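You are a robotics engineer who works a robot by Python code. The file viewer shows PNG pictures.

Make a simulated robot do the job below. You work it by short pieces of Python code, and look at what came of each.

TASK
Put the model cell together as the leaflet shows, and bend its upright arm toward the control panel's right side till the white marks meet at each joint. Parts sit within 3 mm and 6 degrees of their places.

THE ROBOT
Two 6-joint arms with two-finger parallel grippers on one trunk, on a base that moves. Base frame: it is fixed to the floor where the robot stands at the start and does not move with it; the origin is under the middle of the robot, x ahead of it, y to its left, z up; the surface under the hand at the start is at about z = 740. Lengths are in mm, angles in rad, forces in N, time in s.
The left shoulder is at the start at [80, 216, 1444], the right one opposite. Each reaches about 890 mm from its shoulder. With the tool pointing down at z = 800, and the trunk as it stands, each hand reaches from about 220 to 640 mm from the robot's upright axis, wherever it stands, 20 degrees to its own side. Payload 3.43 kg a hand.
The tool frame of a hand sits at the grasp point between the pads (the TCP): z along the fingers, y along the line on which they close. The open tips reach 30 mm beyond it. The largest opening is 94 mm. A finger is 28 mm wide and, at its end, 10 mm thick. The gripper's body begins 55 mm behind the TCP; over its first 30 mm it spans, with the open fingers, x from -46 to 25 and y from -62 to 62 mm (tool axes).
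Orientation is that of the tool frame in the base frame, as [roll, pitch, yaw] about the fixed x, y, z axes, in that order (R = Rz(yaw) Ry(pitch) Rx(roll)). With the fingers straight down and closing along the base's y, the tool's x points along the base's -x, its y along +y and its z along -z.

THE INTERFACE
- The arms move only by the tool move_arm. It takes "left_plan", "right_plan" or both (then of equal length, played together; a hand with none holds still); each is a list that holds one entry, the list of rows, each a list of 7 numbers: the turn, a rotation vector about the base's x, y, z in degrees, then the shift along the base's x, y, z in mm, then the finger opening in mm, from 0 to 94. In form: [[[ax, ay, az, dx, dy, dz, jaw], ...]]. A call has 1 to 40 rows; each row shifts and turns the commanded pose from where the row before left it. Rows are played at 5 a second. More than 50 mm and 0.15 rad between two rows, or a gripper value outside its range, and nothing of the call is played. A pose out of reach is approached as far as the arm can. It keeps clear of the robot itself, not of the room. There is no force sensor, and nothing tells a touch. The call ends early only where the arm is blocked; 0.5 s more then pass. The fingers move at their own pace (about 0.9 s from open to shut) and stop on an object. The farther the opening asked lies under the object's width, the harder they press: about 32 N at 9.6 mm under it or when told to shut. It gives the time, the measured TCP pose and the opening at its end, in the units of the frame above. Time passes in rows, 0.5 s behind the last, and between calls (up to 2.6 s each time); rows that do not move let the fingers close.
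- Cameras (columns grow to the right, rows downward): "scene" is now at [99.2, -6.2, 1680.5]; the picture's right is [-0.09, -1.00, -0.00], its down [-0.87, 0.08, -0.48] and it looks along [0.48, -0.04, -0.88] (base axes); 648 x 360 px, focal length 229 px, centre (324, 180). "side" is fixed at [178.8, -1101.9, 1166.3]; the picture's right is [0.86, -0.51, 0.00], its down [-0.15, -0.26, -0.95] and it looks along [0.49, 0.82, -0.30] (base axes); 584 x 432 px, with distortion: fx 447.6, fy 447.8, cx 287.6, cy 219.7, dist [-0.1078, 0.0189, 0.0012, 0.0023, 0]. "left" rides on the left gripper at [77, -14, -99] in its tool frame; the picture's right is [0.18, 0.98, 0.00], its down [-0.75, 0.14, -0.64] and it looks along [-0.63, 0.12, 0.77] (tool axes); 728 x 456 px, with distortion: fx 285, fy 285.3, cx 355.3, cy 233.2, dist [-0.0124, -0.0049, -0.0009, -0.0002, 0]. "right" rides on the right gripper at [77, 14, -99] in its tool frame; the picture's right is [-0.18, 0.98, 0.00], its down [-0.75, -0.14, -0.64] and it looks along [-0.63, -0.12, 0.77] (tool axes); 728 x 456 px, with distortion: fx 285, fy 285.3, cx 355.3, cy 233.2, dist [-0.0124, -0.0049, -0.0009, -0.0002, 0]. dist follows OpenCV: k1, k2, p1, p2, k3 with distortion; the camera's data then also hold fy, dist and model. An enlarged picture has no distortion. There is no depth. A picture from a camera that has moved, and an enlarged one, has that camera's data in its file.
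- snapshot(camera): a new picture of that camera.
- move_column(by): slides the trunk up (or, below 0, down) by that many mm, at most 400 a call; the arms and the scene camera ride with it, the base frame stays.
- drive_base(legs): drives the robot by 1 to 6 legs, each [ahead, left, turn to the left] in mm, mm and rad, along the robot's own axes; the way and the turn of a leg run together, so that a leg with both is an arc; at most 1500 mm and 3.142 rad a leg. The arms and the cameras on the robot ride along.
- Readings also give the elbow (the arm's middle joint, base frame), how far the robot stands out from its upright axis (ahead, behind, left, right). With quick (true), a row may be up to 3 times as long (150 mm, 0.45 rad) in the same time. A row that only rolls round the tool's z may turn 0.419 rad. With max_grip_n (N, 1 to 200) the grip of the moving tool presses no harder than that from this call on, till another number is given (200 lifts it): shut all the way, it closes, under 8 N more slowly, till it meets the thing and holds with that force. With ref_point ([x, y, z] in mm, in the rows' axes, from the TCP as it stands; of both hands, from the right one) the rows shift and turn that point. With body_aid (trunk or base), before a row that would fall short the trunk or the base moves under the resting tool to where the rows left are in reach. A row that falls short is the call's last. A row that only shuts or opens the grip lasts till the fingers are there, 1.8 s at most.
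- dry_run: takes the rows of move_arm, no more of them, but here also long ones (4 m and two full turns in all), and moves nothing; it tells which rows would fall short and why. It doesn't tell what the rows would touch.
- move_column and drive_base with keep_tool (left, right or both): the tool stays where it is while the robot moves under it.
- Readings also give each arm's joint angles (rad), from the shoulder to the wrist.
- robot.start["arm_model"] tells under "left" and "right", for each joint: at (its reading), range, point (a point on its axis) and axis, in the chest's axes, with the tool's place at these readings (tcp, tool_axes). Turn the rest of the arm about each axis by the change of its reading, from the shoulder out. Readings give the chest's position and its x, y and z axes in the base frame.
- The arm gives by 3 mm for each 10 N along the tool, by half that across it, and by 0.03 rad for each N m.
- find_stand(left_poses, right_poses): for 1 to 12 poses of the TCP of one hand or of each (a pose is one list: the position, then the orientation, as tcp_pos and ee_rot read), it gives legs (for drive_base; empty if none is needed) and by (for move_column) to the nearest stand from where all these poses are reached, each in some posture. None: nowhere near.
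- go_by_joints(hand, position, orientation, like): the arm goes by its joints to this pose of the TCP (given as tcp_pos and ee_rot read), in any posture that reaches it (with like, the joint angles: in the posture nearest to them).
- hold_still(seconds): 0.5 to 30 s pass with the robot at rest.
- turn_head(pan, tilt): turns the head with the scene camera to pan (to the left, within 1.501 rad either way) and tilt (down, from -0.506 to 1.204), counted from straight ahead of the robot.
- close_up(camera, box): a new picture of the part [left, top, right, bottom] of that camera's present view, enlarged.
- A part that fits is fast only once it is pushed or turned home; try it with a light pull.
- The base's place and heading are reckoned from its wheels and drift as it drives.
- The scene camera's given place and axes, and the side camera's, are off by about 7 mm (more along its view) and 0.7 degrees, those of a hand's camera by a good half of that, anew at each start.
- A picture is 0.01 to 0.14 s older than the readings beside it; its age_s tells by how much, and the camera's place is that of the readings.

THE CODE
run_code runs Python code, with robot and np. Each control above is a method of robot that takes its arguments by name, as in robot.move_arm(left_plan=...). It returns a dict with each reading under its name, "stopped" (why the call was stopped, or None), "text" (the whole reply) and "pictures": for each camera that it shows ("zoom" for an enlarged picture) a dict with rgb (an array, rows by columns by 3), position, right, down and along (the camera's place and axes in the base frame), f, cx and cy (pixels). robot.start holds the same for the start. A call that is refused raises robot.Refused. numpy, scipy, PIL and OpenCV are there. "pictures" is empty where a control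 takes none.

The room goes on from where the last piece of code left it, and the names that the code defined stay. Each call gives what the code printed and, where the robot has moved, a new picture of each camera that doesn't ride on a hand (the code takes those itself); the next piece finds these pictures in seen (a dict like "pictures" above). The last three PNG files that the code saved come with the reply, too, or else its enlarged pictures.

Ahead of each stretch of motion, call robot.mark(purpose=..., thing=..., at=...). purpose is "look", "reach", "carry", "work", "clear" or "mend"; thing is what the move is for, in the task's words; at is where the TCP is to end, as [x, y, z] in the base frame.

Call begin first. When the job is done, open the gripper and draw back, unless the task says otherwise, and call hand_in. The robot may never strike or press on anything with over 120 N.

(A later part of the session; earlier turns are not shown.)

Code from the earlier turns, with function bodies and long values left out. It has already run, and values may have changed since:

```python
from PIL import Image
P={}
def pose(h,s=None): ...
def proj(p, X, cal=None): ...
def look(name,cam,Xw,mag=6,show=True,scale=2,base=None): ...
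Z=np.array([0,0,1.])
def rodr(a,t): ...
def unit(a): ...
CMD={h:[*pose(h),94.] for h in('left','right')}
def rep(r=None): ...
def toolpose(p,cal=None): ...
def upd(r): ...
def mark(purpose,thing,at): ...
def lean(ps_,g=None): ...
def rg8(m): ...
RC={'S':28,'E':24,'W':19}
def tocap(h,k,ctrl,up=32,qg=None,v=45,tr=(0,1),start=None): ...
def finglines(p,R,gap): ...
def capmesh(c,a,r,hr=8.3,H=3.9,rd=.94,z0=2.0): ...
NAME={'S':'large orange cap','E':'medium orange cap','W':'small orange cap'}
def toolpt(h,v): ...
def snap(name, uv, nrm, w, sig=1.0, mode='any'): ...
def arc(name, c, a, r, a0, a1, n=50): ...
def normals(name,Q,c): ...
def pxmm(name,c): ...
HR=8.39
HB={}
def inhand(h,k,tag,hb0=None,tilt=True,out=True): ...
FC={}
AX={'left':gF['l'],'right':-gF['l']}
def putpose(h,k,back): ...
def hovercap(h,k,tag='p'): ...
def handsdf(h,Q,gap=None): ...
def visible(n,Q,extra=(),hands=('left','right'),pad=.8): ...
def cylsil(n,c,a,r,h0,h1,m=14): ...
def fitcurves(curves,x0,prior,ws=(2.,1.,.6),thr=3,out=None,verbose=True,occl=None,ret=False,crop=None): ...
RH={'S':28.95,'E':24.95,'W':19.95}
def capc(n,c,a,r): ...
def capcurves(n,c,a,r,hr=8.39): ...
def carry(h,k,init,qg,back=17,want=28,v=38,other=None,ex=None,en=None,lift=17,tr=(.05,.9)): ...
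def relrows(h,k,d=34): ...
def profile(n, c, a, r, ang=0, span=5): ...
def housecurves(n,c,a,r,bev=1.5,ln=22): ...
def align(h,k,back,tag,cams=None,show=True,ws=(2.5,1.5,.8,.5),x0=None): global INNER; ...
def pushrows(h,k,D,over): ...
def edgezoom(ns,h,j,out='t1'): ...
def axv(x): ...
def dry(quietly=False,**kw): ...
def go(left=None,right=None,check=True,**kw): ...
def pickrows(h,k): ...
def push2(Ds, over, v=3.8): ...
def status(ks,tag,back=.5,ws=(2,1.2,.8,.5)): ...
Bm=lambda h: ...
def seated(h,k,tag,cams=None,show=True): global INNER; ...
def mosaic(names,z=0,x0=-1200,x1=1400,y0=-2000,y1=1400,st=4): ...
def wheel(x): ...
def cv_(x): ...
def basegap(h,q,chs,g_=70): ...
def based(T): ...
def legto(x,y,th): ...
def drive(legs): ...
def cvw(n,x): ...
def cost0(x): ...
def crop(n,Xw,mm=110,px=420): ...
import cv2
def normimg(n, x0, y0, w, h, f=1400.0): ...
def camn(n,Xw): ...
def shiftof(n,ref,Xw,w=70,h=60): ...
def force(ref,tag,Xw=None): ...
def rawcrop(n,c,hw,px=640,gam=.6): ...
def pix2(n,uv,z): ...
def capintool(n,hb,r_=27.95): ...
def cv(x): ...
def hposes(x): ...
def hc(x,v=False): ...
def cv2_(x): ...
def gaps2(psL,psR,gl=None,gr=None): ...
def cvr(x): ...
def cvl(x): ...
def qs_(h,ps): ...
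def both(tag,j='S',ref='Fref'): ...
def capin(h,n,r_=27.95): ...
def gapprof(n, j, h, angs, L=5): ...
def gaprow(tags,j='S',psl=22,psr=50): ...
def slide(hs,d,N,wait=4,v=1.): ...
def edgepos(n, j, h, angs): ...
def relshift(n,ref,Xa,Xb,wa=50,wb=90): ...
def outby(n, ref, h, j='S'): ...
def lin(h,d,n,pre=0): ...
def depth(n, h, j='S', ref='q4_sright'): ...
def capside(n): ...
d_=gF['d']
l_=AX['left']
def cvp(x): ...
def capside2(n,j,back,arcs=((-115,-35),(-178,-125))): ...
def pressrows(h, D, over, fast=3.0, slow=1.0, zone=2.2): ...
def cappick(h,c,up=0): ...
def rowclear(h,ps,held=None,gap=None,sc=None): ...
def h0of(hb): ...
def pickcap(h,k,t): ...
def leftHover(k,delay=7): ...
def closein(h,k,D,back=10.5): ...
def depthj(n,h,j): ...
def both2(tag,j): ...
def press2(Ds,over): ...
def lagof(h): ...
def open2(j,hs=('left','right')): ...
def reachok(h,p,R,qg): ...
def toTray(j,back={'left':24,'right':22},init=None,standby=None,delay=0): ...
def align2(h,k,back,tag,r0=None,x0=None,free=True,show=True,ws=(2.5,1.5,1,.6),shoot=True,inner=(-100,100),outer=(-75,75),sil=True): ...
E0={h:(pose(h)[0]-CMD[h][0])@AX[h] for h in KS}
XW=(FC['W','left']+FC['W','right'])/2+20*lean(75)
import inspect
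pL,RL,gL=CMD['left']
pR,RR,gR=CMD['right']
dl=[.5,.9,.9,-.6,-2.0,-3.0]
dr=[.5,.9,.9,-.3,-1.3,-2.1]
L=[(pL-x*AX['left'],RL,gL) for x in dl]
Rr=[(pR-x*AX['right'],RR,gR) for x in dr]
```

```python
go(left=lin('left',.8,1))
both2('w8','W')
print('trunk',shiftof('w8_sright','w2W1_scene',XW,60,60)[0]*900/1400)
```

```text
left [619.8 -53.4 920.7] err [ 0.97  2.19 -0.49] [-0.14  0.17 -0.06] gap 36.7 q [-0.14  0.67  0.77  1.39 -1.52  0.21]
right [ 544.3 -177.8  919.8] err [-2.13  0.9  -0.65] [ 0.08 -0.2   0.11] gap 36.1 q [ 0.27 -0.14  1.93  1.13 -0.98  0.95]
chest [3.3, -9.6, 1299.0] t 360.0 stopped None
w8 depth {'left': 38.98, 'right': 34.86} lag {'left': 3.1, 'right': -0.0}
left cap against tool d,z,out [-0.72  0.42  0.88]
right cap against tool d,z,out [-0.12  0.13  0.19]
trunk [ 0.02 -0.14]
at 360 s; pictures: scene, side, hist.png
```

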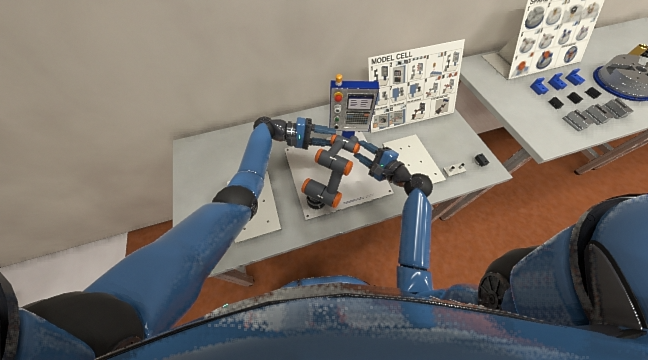

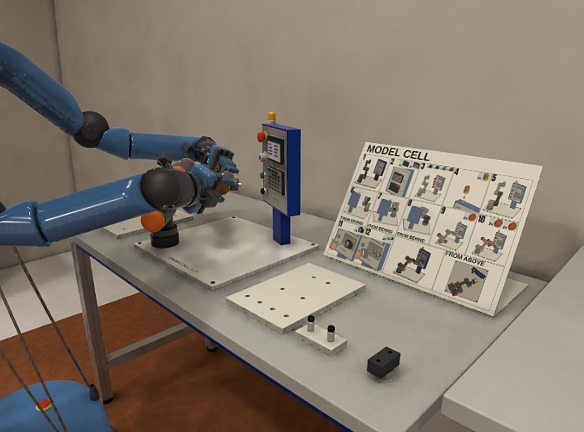

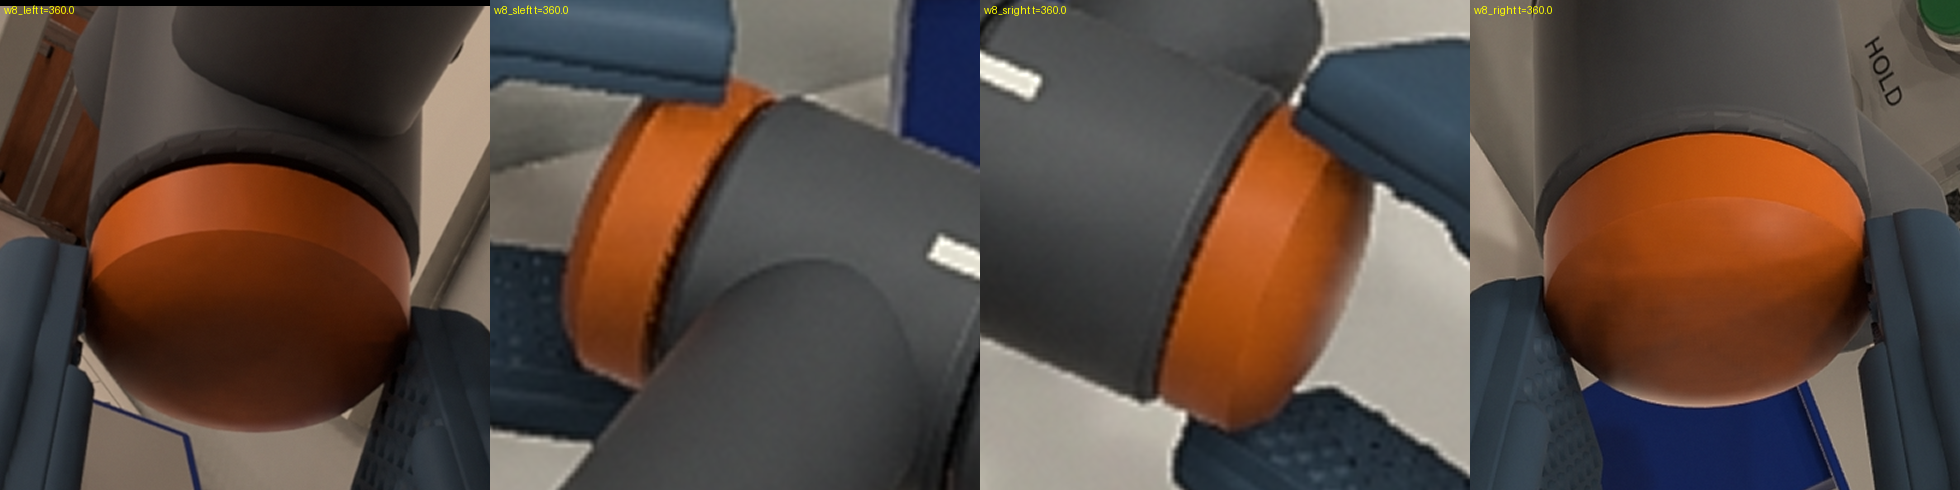

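```python
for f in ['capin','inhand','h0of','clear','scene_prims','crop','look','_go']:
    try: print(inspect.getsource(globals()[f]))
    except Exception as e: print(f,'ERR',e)
for h in E0:
    t,R=pose(h); print(h,'tool z . AX',R[:,2]@AX[h],'x',R[:,0]@AX[h],'y',R[:,1]@AX[h],'HB',HB[h])
print(RC,RH)
```

```text
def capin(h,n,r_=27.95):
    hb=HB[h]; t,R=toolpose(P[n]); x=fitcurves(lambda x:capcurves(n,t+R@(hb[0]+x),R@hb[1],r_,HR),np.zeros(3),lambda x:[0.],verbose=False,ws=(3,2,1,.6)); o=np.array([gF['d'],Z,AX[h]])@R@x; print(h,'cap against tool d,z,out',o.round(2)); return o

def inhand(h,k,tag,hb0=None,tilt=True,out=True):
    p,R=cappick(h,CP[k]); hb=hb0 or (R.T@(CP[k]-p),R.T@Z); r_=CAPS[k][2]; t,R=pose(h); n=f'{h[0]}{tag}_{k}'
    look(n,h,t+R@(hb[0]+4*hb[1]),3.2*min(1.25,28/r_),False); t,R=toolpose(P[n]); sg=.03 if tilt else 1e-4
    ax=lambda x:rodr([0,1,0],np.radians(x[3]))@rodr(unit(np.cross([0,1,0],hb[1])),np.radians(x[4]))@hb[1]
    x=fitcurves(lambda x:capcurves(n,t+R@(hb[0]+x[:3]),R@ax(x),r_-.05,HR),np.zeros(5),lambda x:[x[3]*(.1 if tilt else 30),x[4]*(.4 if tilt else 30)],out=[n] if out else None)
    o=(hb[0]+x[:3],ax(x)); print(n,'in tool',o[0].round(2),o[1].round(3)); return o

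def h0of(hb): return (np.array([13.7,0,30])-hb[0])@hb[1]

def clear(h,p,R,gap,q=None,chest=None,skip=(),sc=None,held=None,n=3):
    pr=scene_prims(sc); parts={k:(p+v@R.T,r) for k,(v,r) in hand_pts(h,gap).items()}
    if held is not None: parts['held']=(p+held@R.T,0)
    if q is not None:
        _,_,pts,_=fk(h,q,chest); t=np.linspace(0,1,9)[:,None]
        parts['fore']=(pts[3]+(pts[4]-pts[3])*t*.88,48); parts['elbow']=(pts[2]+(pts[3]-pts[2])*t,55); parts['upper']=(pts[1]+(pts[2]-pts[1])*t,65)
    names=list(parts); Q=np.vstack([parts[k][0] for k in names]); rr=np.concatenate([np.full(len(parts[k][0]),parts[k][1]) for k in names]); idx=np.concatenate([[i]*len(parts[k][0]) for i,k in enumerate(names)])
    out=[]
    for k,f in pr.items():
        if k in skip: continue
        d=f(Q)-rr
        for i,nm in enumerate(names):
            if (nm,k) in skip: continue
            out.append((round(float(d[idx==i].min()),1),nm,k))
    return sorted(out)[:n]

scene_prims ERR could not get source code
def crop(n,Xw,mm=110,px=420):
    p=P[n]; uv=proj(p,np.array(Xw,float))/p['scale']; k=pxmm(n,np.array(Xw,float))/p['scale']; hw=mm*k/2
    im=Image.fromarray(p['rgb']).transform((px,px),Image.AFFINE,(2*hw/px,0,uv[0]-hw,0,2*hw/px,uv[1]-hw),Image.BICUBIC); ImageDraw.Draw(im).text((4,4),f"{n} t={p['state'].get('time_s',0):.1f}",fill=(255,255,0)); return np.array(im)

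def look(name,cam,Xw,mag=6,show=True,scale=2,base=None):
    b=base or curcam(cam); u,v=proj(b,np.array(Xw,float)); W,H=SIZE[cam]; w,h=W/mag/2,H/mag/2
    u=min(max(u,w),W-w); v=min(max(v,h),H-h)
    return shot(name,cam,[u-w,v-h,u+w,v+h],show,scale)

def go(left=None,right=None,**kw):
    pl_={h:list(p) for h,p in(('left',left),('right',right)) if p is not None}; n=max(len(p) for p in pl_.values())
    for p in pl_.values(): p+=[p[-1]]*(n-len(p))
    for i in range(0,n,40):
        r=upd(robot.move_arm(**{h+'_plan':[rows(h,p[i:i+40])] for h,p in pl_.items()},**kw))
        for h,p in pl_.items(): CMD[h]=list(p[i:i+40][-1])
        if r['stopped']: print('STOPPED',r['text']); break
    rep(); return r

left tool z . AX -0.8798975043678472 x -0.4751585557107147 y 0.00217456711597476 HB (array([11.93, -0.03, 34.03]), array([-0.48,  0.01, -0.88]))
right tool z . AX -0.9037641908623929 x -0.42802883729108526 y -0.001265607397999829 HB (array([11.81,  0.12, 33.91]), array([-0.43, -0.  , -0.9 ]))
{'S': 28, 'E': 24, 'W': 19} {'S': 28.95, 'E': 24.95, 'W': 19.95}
at 360 s; pictures: none, as the robot has not moved
```

```python
ims=[]
for sfx,mm in(('_sleft',50),('_left',56)):
    ims.append(np.hstack([crop(t+sfx,FC['W','left']+3*AX['left'],mm,640) for t in('w6','w7','w8')]))
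Image.fromarray(np.vstack(ims)).save('a.png')
D=align2('left','W2',2.,'w9')
```

```text
fit [ 0.38 -0.2  -2.07  0.6   2.25 -1.31  0.09] n [42, 10, 8, 8, 14, 0, 4, 6, 24, 24] med res 0.109
W2 offset d,z,axial [ 0.38 -0.2  -0.07] radius 20.04
at 360 s; pictures: a.png, f_w9W2_left.png
```

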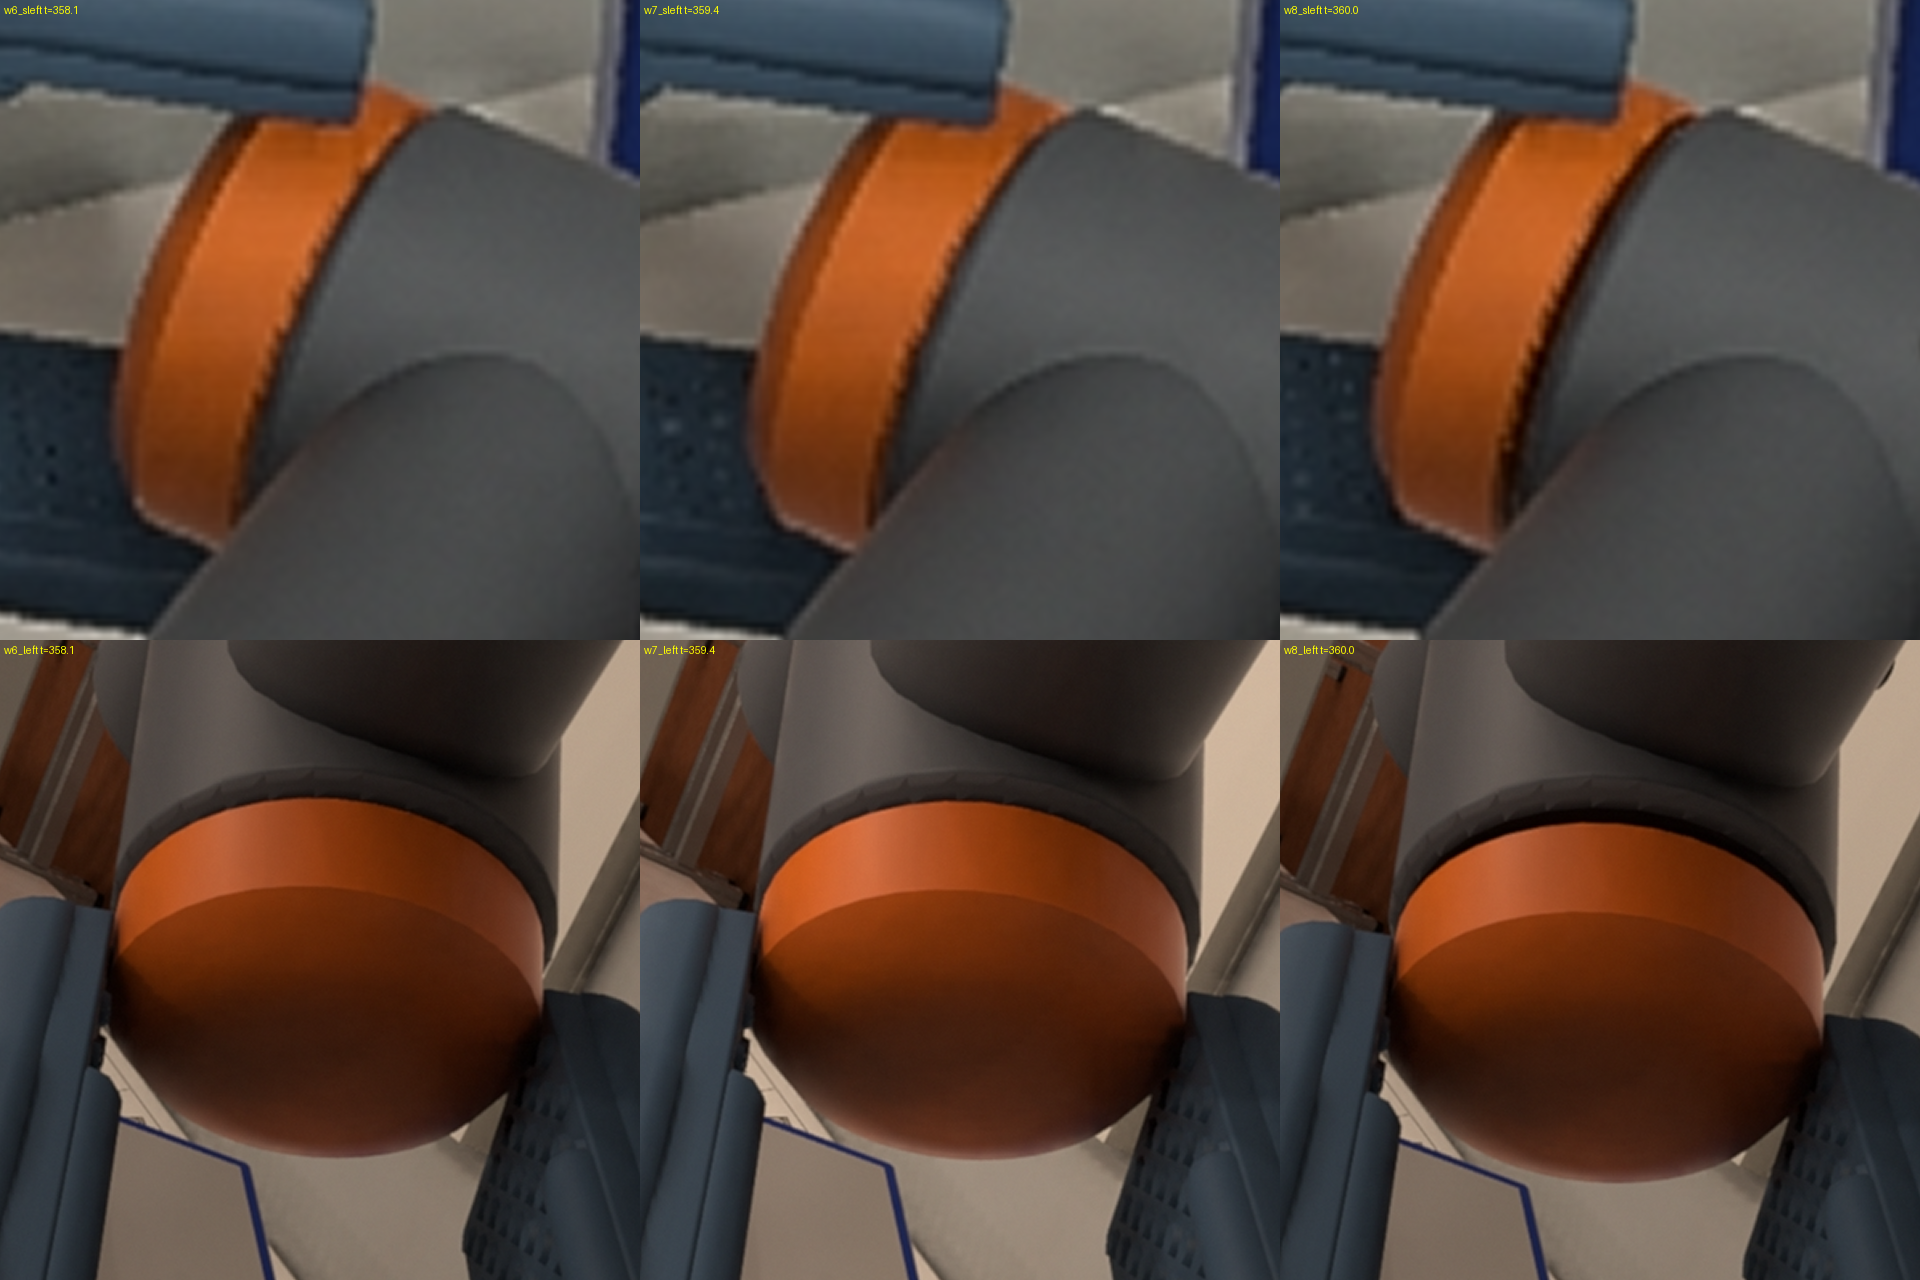

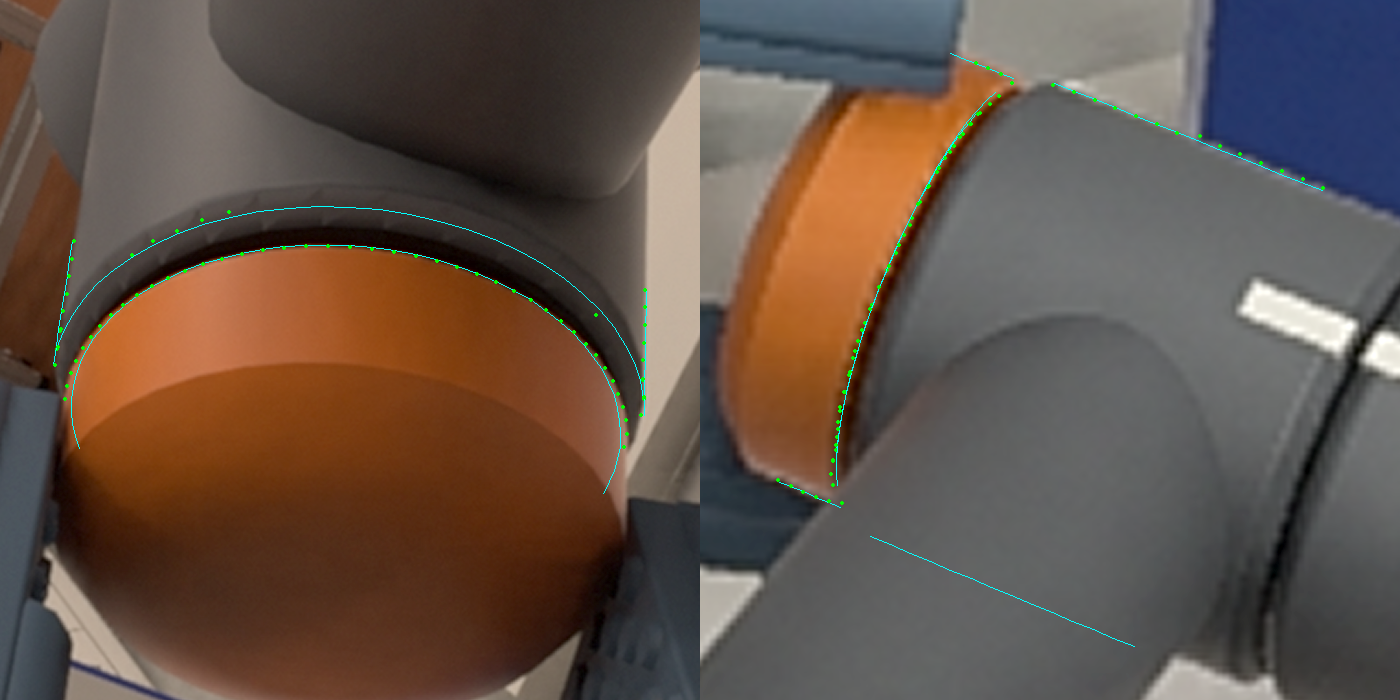

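```python
print([k for k in P if k[0]=='w' and k[1].isdigit()][-70:])
def tiltfit(h,n,r_=18.95,out=None):
    hb=HB[h]; t,R=toolpose(P[n])
    ax=lambda x:rodr([0,1,0],np.radians(x[3]))@rodr(unit(np.cross([0,1,0],hb[1])),np.radians(x[4]))@hb[1]
    x=fitcurves(lambda x:capcurves(n,t+R@(hb[0]+x[:3]),R@ax(x),r_,HR),np.zeros(5),lambda x:[x[3]*.03,x[4]*.1],verbose=False,ws=(3,2,1,.6),out=out)
    return x
for n in [k for k in P if k[0]=='w' and k[1].isdigit() and k.endswith('_left')][-10:]:
    try: print(n,round(P[n]['state'].get('time_s',0),1),tiltfit('left',n).round(2))
    except Exception as e: print(n,e)
```

```text
['w0W2_left', 'w0W2_scene', 'w0W1_right', 'w0W1_scene', 'w1W2_left', 'w1W2_scene', 'w1W1_right', 'w1W1_scene', 'w2W2_left', 'w2W2_scene', 'w2W1_right', 'w2W1_scene', 'w3_left', 'w3_sleft', 'w3_right', 'w3_sright', 'w4_left', 'w4_sleft', 'w4_right', 'w4_sright', 'w5W2_left', 'w5W2_scene', 'w6_left', 'w6_sleft', 'w6_right', 'w6_sright', 'w7_left', 'w7_sleft', 'w7_right', 'w7_sright', 'w8_left', 'w8_sleft', 'w8_right', 'w8_sright', 'w9W2_left', 'w9W2_scene']
w0W2_left 352.8 [-0.07  0.04  0.62  0.45 -0.13]
w1W2_left 352.8 [-0.06  0.04  0.5   0.39 -0.12]
w2W2_left 353.9 [ 0.23 -0.2  -0.68 -0.15 -0.32]
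w3_left 355.6 [ 0.16 -0.02 -0.63 -0.19  0.09]
w4_left 356.8 [ 0.19 -0.01 -0.39  0.32  0.06]
w5W2_left 356.8 [ 0.2  -0.03 -0.4   0.3   0.05]
w6_left 358.1 [ 0.18 -0.03 -0.64  0.05  0.11]
w7_left 359.4 [ 0.21 -0.03 -0.7   0.29  0.11]
w8_left 360.0 [ 0.18  0.   -0.24  0.73  0.06]
w9W2_left 360.0 [ 0.2  -0.02 -0.34  0.65  0.06]
at 360 s; pictures: none, as the robot has not moved
```

```python
for n,h in(('w9W2_left','left'),):
    x=tiltfit(h,n); hb=HB[h]; print(x)
HBold=dict(HB)
hb=HB['left']; x=tiltfit('left','w9W2_left'); ax=rodr([0,1,0],np.radians(x[3]))@rodr(unit(np.cross([0,1,0],hb[1])),np.radians(x[4]))@hb[1]
HB['left']=(hb[0]+x[:3],ax); print(HB['left'],h0of(HB['left']),h0of(HB['right']))
t,R=pose('left'); print('axis vs AX',np.degrees(np.cross(R@ax,AX['left'])).round(2),'tool y',R[:,1].round(2),'d',d_.round(2))
for bk in(1.6,2.2):
    D=align2('left','W2',bk,'w9',shoot=False,ws=(.7,.5,.35,.3),free=False)
```

```text
[ 0.2  -0.02 -0.34  0.65  0.06]
(array([12.12, -0.05, 33.7 ]), array([-0.49,  0.  , -0.87])) 2.4524443169814103 2.711972785542901
axis vs AX [ 0.41 -0.25  0.82] tool y [-0.32  0.2  -0.93] d [ 0.85 -0.52  0.  ]
fit [ 0.38 -0.21 -0.19 -0.91  0.97 -0.39 -0.  ] n [35, 27, 8, 8, 14, 0, 5, 6, 16, 24] med res 0.078
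W2 offset d,z,axial [ 0.38 -0.21  1.41] radius 19.95
fit [ 0.57 -0.33 -1.01 -1.63  1.36  0.63 -0.  ] n [35, 27, 8, 8, 14, 0, 4, 6, 8, 24] med res 0.076
W2 offset d,z,axial [ 0.57 -0.33  1.19] radius 19.95
at 360 s; pictures: f_w9W2_left.png
```

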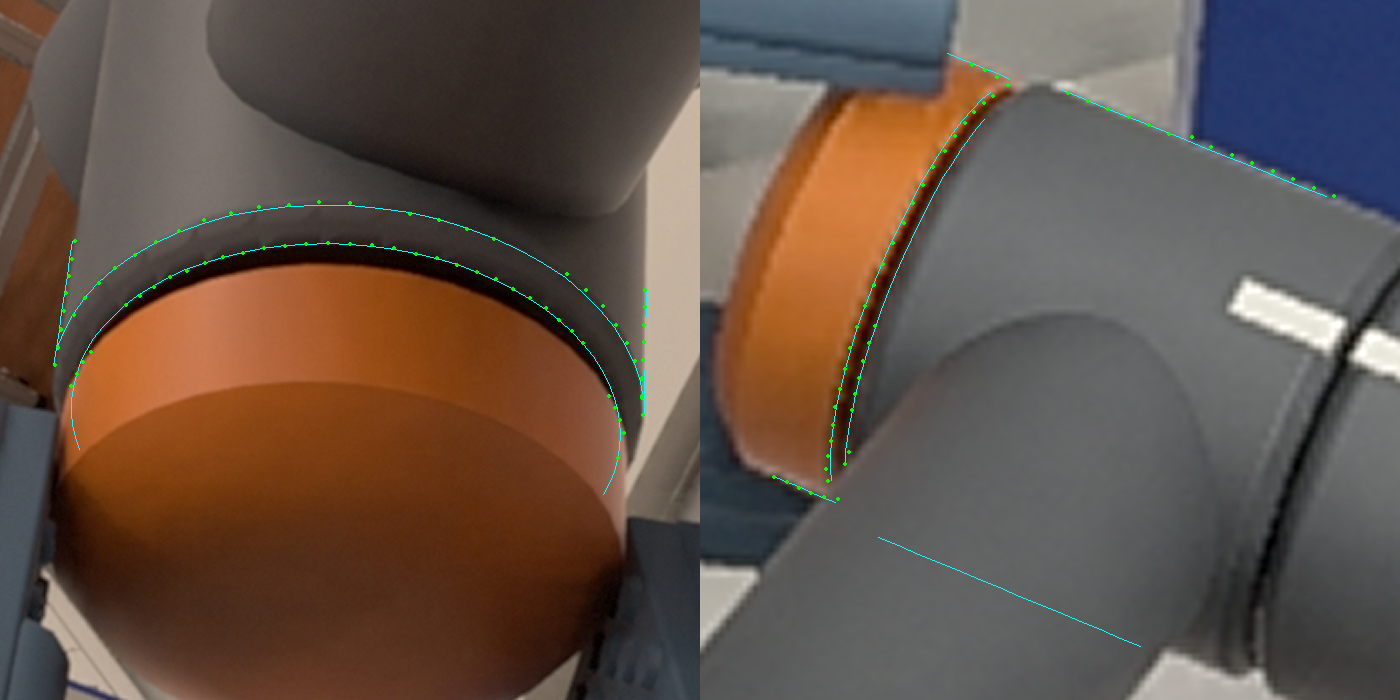

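```python
mark('mend',NAME['W'],CMD['left'][0]-4.5*AX['left'])
pL,RL,gL=CMD['left']; pR,RR,gR=CMD['right']; pL0=pL-.45*d_+.27*Z-1.05*AX['left']; pR0=pR.copy()
dl=[-.3,.5,1.3,2.1,2.8,3.5]; dr=[0,.45,1.2,1.9,2.6,3.2]
go(left=[(pL0-x*AX['left'],RL,gL) for x in dl],right=[(pR0-x*AX['right'],RR,gR) for x in dr])
both2('w10','W')
print('trunk',shiftof('w10_sright','w2W1_scene',XW,60,60)[0]*900/1400)
```

```text
left [618.3 -53.9 920.6] err [ 2.23  5.33 -0.86] [0.24 0.16 0.61] gap 36.7 q [-0.14  0.65  0.81  1.39 -1.52  0.24]
right [ 544.4 -177.8  919.8] err [-3.7  -1.83 -0.65] [0.26 0.08 0.02] gap 36.1 q [ 0.27 -0.14  1.93  1.13 -0.98  0.95]
chest [3.8, -10.2, 1299.0] t 361.5 stopped None
w10 depth {'left': 37.85, 'right': 34.82} lag {'left': 6.44, 'right': 3.15}
left cap against tool d,z,out [ 0.09 -0.07 -0.07]
right cap against tool d,z,out [-0.24  0.23  0.34]
trunk [-0.37 -0.11]
at 361 s; pictures: scene, side, hist.png
```

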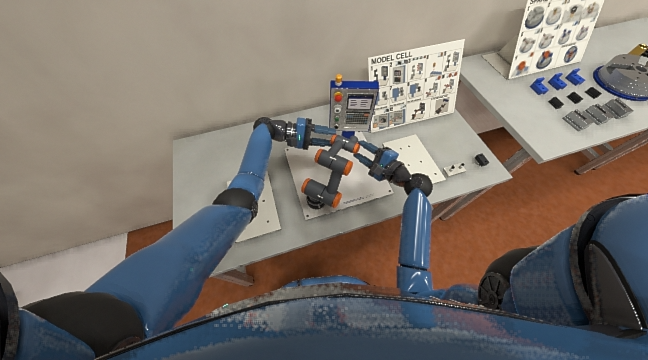

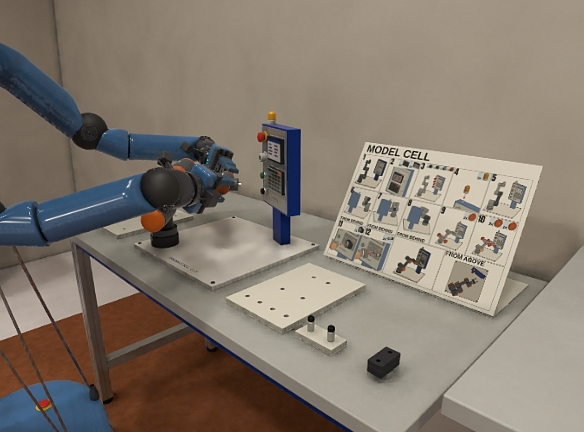

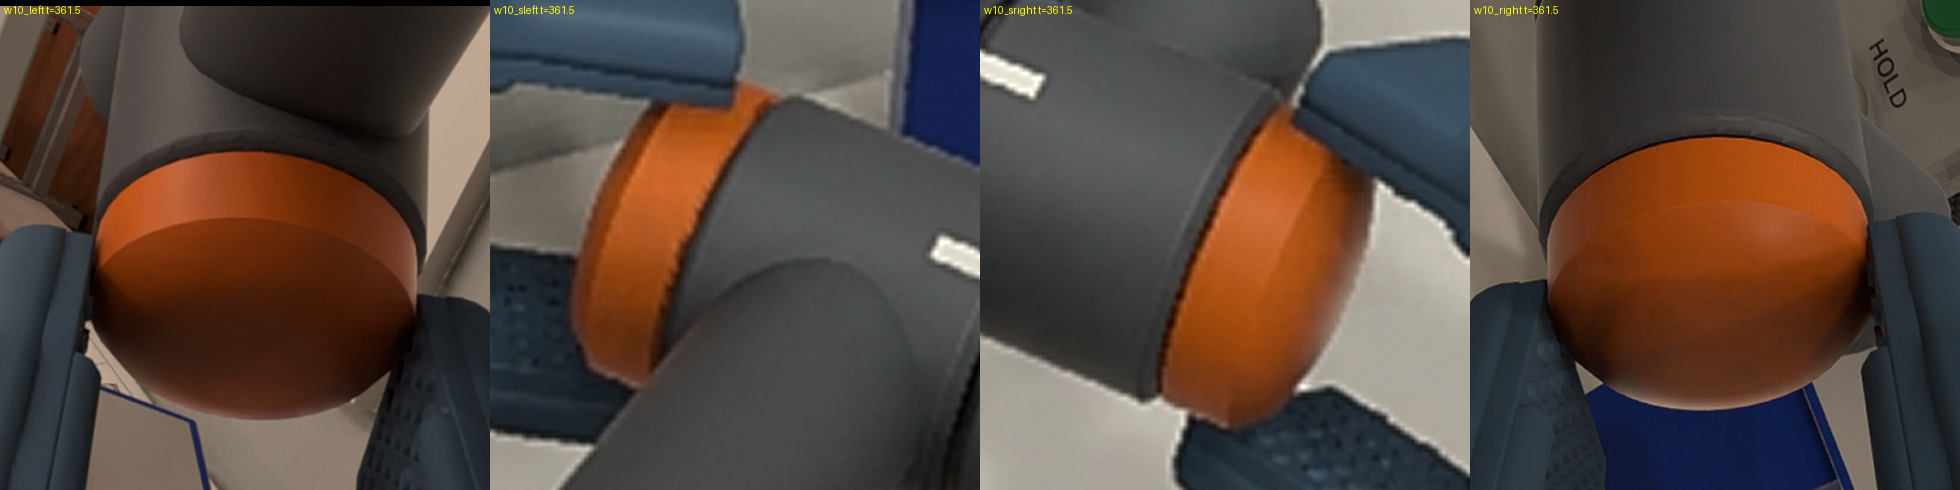

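```python
mark('work',NAME['W'],pL0)
dl=[2.4,1.3,.6,.2]; dr=[2.2,1.2,.5,0]
go(left=[(pL0-x*AX['left'],RL,gL) for x in dl],right=[(pR0-x*AX['right'],RR,gR) for x in dr])
both2('w11','W')
print('trunk',shiftof('w11_sright','w2W1_scene',XW,60,60)[0]*900/1400)
```

```text
left [618.6 -53.9 920.5] err [ 0.81  2.52 -0.96] [0.03 0.22 0.05] gap 36.7 q [-0.14  0.66  0.79  1.39 -1.52  0.23]
right [ 544.4 -177.8  919.8] err [-2.03  0.9  -0.65] [ 0.3  -0.01 -0.03] gap 36.1 q [ 0.27 -0.14  1.93  1.13 -0.98  0.95]
chest [3.6, -9.8, 1299.0] t 362.5 stopped None
w11 depth {'left': 37.87, 'right': 34.84} lag {'left': 3.3, 'right': -0.05}
left cap against tool d,z,out [-0.03  0.    0.09]
right cap against tool d,z,out [-0.22  0.21  0.31]
trunk [-0.03 -0.15]
at 362 s; pictures: scene, side, hist.png
```

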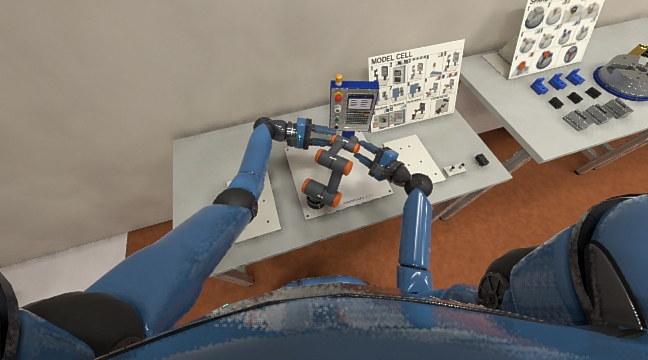

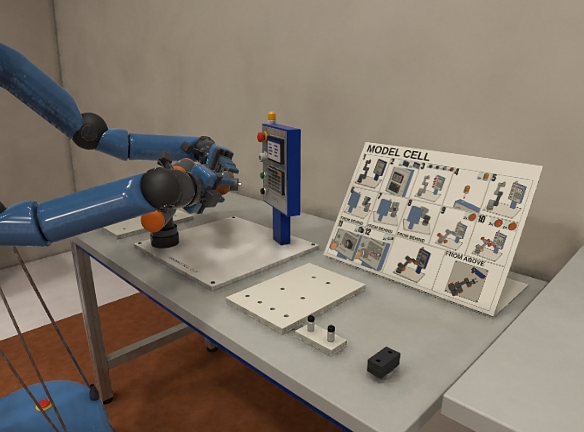

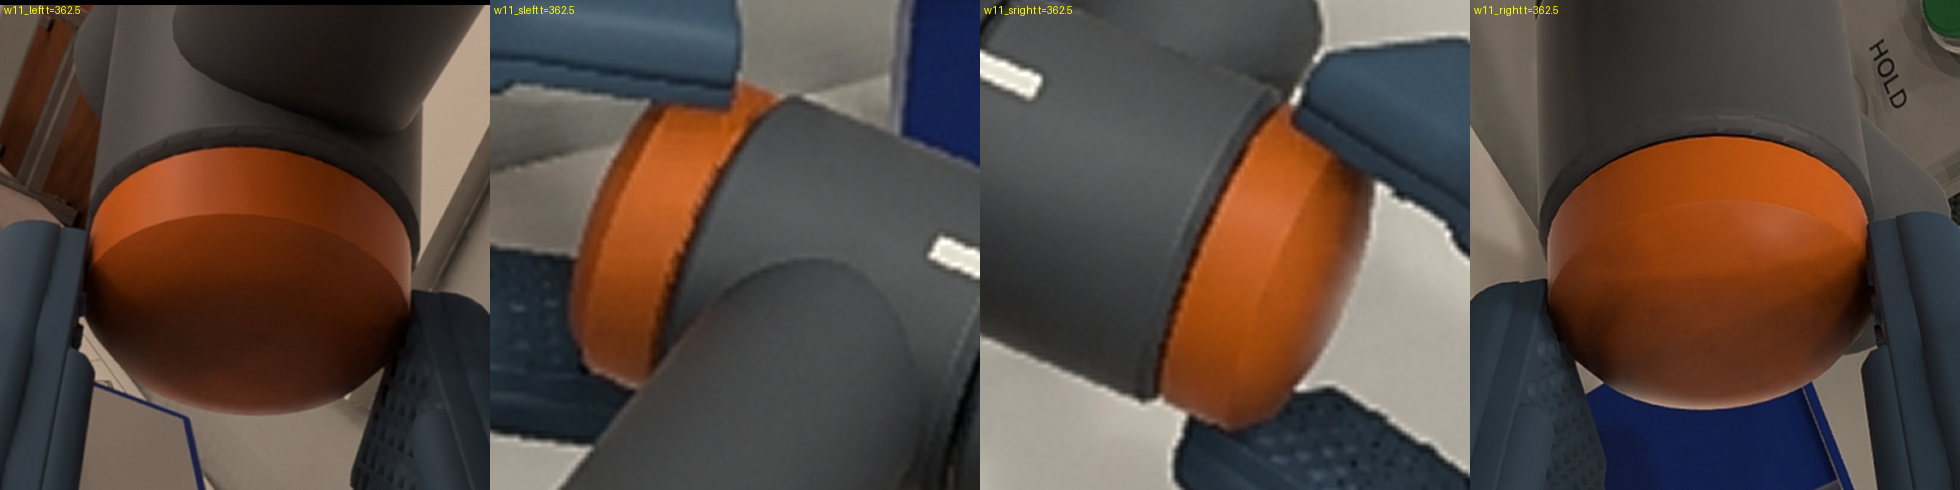

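```python
go(left=[(pL0-x*AX['left'],RL,gL) for x in(-.2,-.6)])
both2('w12','W')
print('trunk',shiftof('w12_sright','w2W1_scene',XW,60,60)[0]*900/1400)
```

```text
left [618.7 -53.9 920.6] err [ 0.49  1.84 -0.86] [0.02 0.11 0.05] gap 36.7 q [-0.14  0.66  0.79  1.39 -1.52  0.23]
right [ 544.4 -177.8  919.7] err [-2.03  0.9  -0.75] [0.16 0.02 0.02] gap 36.1 q [ 0.27 -0.14  1.93  1.13 -0.98  0.95]
chest [3.6, -9.8, 1299.0] t 362.9 stopped None
w12 depth {'left': 38.11, 'right': 34.9} lag {'left': 2.55, 'right': -0.05}
left cap against tool d,z,out [-0.02 -0.01  0.08]
right cap against tool d,z,out [-0.18  0.18  0.26]
trunk [ 0.32 -0.1 ]
at 363 s; pictures: scene, side, hist.png
```

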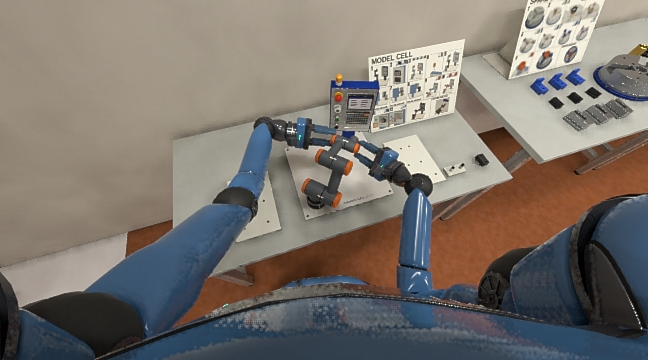

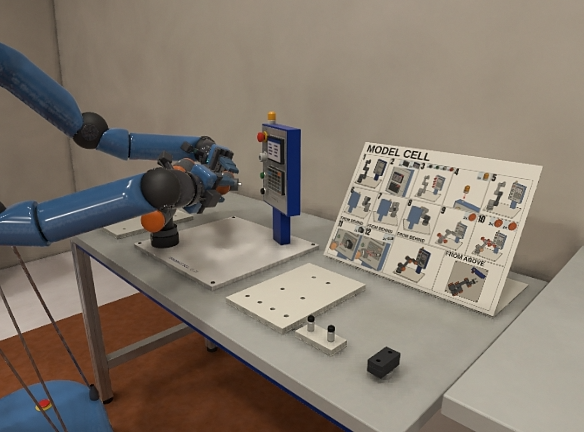

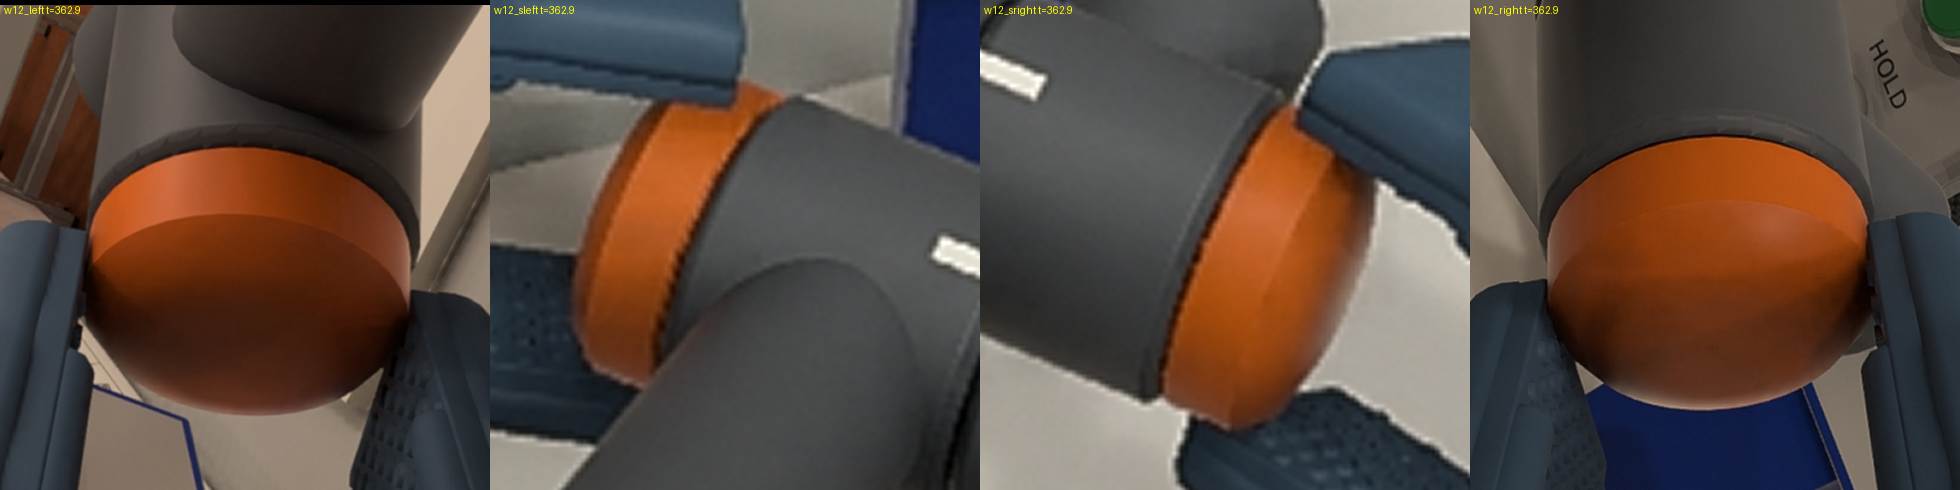

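```python
def gapprof(n,h,j='W'):
    t,R=toolpose(P[n]); c=t+R@HB[h][0]; a=R@HB[h][1]; s=np.arange(-5,2,.02); pr=[]
    for Q in arc(n,c,a,RC[j]-.05,-25,25,21):
        uv=proj(P[n],Q+s[:,None]*a)/P[n]['scale']; pr.append(cv2.remap(P[n]['rgb'].astype(np.float32),uv[None,:,0].astype(np.float32),uv[None,:,1].astype(np.float32),cv2.INTER_CUBIC)[0])
    return s,np.mean(pr,0)
rows_=[]
for t in('w3','w4','w6','w7','w8','w10','w11','w12'):
    s,pr=gapprof(t+'_left','left'); rows_.append(np.repeat(pr[None],40,0))
    col=pr[:,0]-pr[:,2]; e=s[np.argmax(col>.5*col.max())]; g=pr.mean(1); from scipy.ndimage import gaussian_filter1d as gf1
    dg=gf1(g,5,order=1); k=(s<e-1.2); print(t,'cap edge',round(e,2),'bevel edge',round(s[k][np.argmin(dg[k])]-e,2))
im=np.vstack(rows_); im=(255*(np.clip(im,0,255)/255)**.6).astype(np.uint8); Image.fromarray(im).resize((1400,640)).save('a.png')
look('w13_sright','scene',FC['W','right']-15*AX['right'],6,False); look('w13_sleft','scene',FC['W','left']-15*AX['left'],6,False)
print('trunk',shiftof('w13_sright','w2W1_scene',XW,60,60)[0]*900/1400,depthj('w13_sleft','left','W'),depthj('w13_sright','right','W'))
```

```text
w3 cap edge -0.22 bevel edge -3.24
w4 cap edge -0.2 bevel edge -3.58
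w6 cap edge -0.18 bevel edge -3.14
w7 cap edge -0.12 bevel edge -3.08
w8 cap edge -0.14 bevel edge -1.48
w10 cap edge -0.1 bevel edge -2.88
w11 cap edge -0.08 bevel edge -2.88
w12 cap edge -0.08 bevel edge -3.2
trunk [ 0.32 -0.09] 38.11 34.9
at 363 s; pictures: a.png
```

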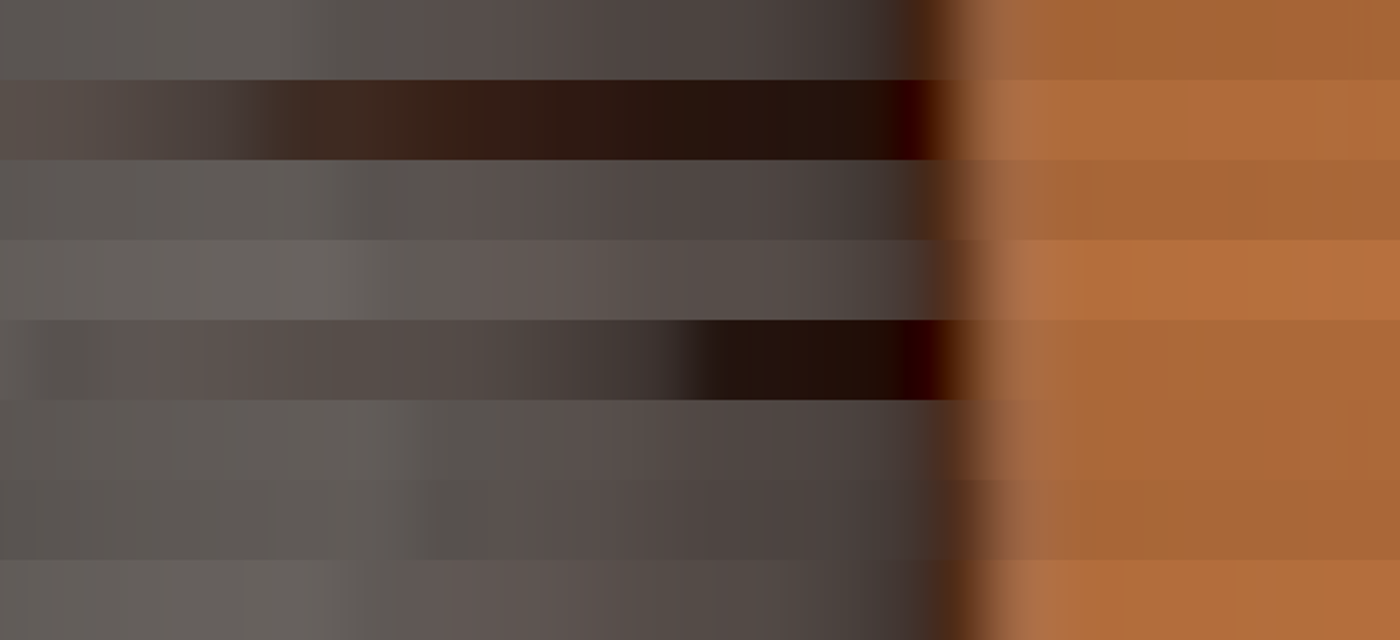

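```python
upd(robot.hold_still(seconds=.6)); rep()
both2('w14','W')
print('trunk',shiftof('w14_sright','w2W1_scene',XW,60,60)[0]*900/1400)
def gaps(tags,h='left'):
    rows_=[]
    for t in tags:
        s,pr=gapprof(t+'_'+h,h); rows_.append(np.repeat(pr[None],40,0))
    im=np.vstack(rows_); im=(255*(np.clip(im,0,255)/255)**.6).astype(np.uint8); return np.array(Image.fromarray(im).resize((1400,60*len(tags))))
Image.fromarray(np.vstack([gaps(['w8','w10','w11','w12','w14']),np.zeros((20,1400,3),np.uint8),gaps(['w3','w4','w6','w7','w8','w10','w11','w12','w14'],'right')])).save('a.png')
```

```text
left [618.8 -53.8 920.6] err [ 0.59  1.94 -0.86] [0.02 0.11 0.05] gap 36.7 q [-0.14  0.66  0.79  1.39 -1.52  0.23]
right [ 544.5 -177.8  919.8] err [-1.93  0.9  -0.65] [ 0.13 -0.05  0.11] gap 36.1 q [ 0.27 -0.14  1.93  1.13 -0.98  0.95]
chest [3.6, -9.7, 1299.0] t 363.5 stopped None
w14 depth {'left': 38.14, 'right': 34.89} lag {'left': 2.69, 'right': -0.1}
left cap against tool d,z,out [-0.02 -0.01  0.07]
right cap against tool d,z,out [-0.18  0.17  0.27]
trunk [ 0.28 -0.09]
at 364 s; pictures: scene, side, hist.png, a.png
```

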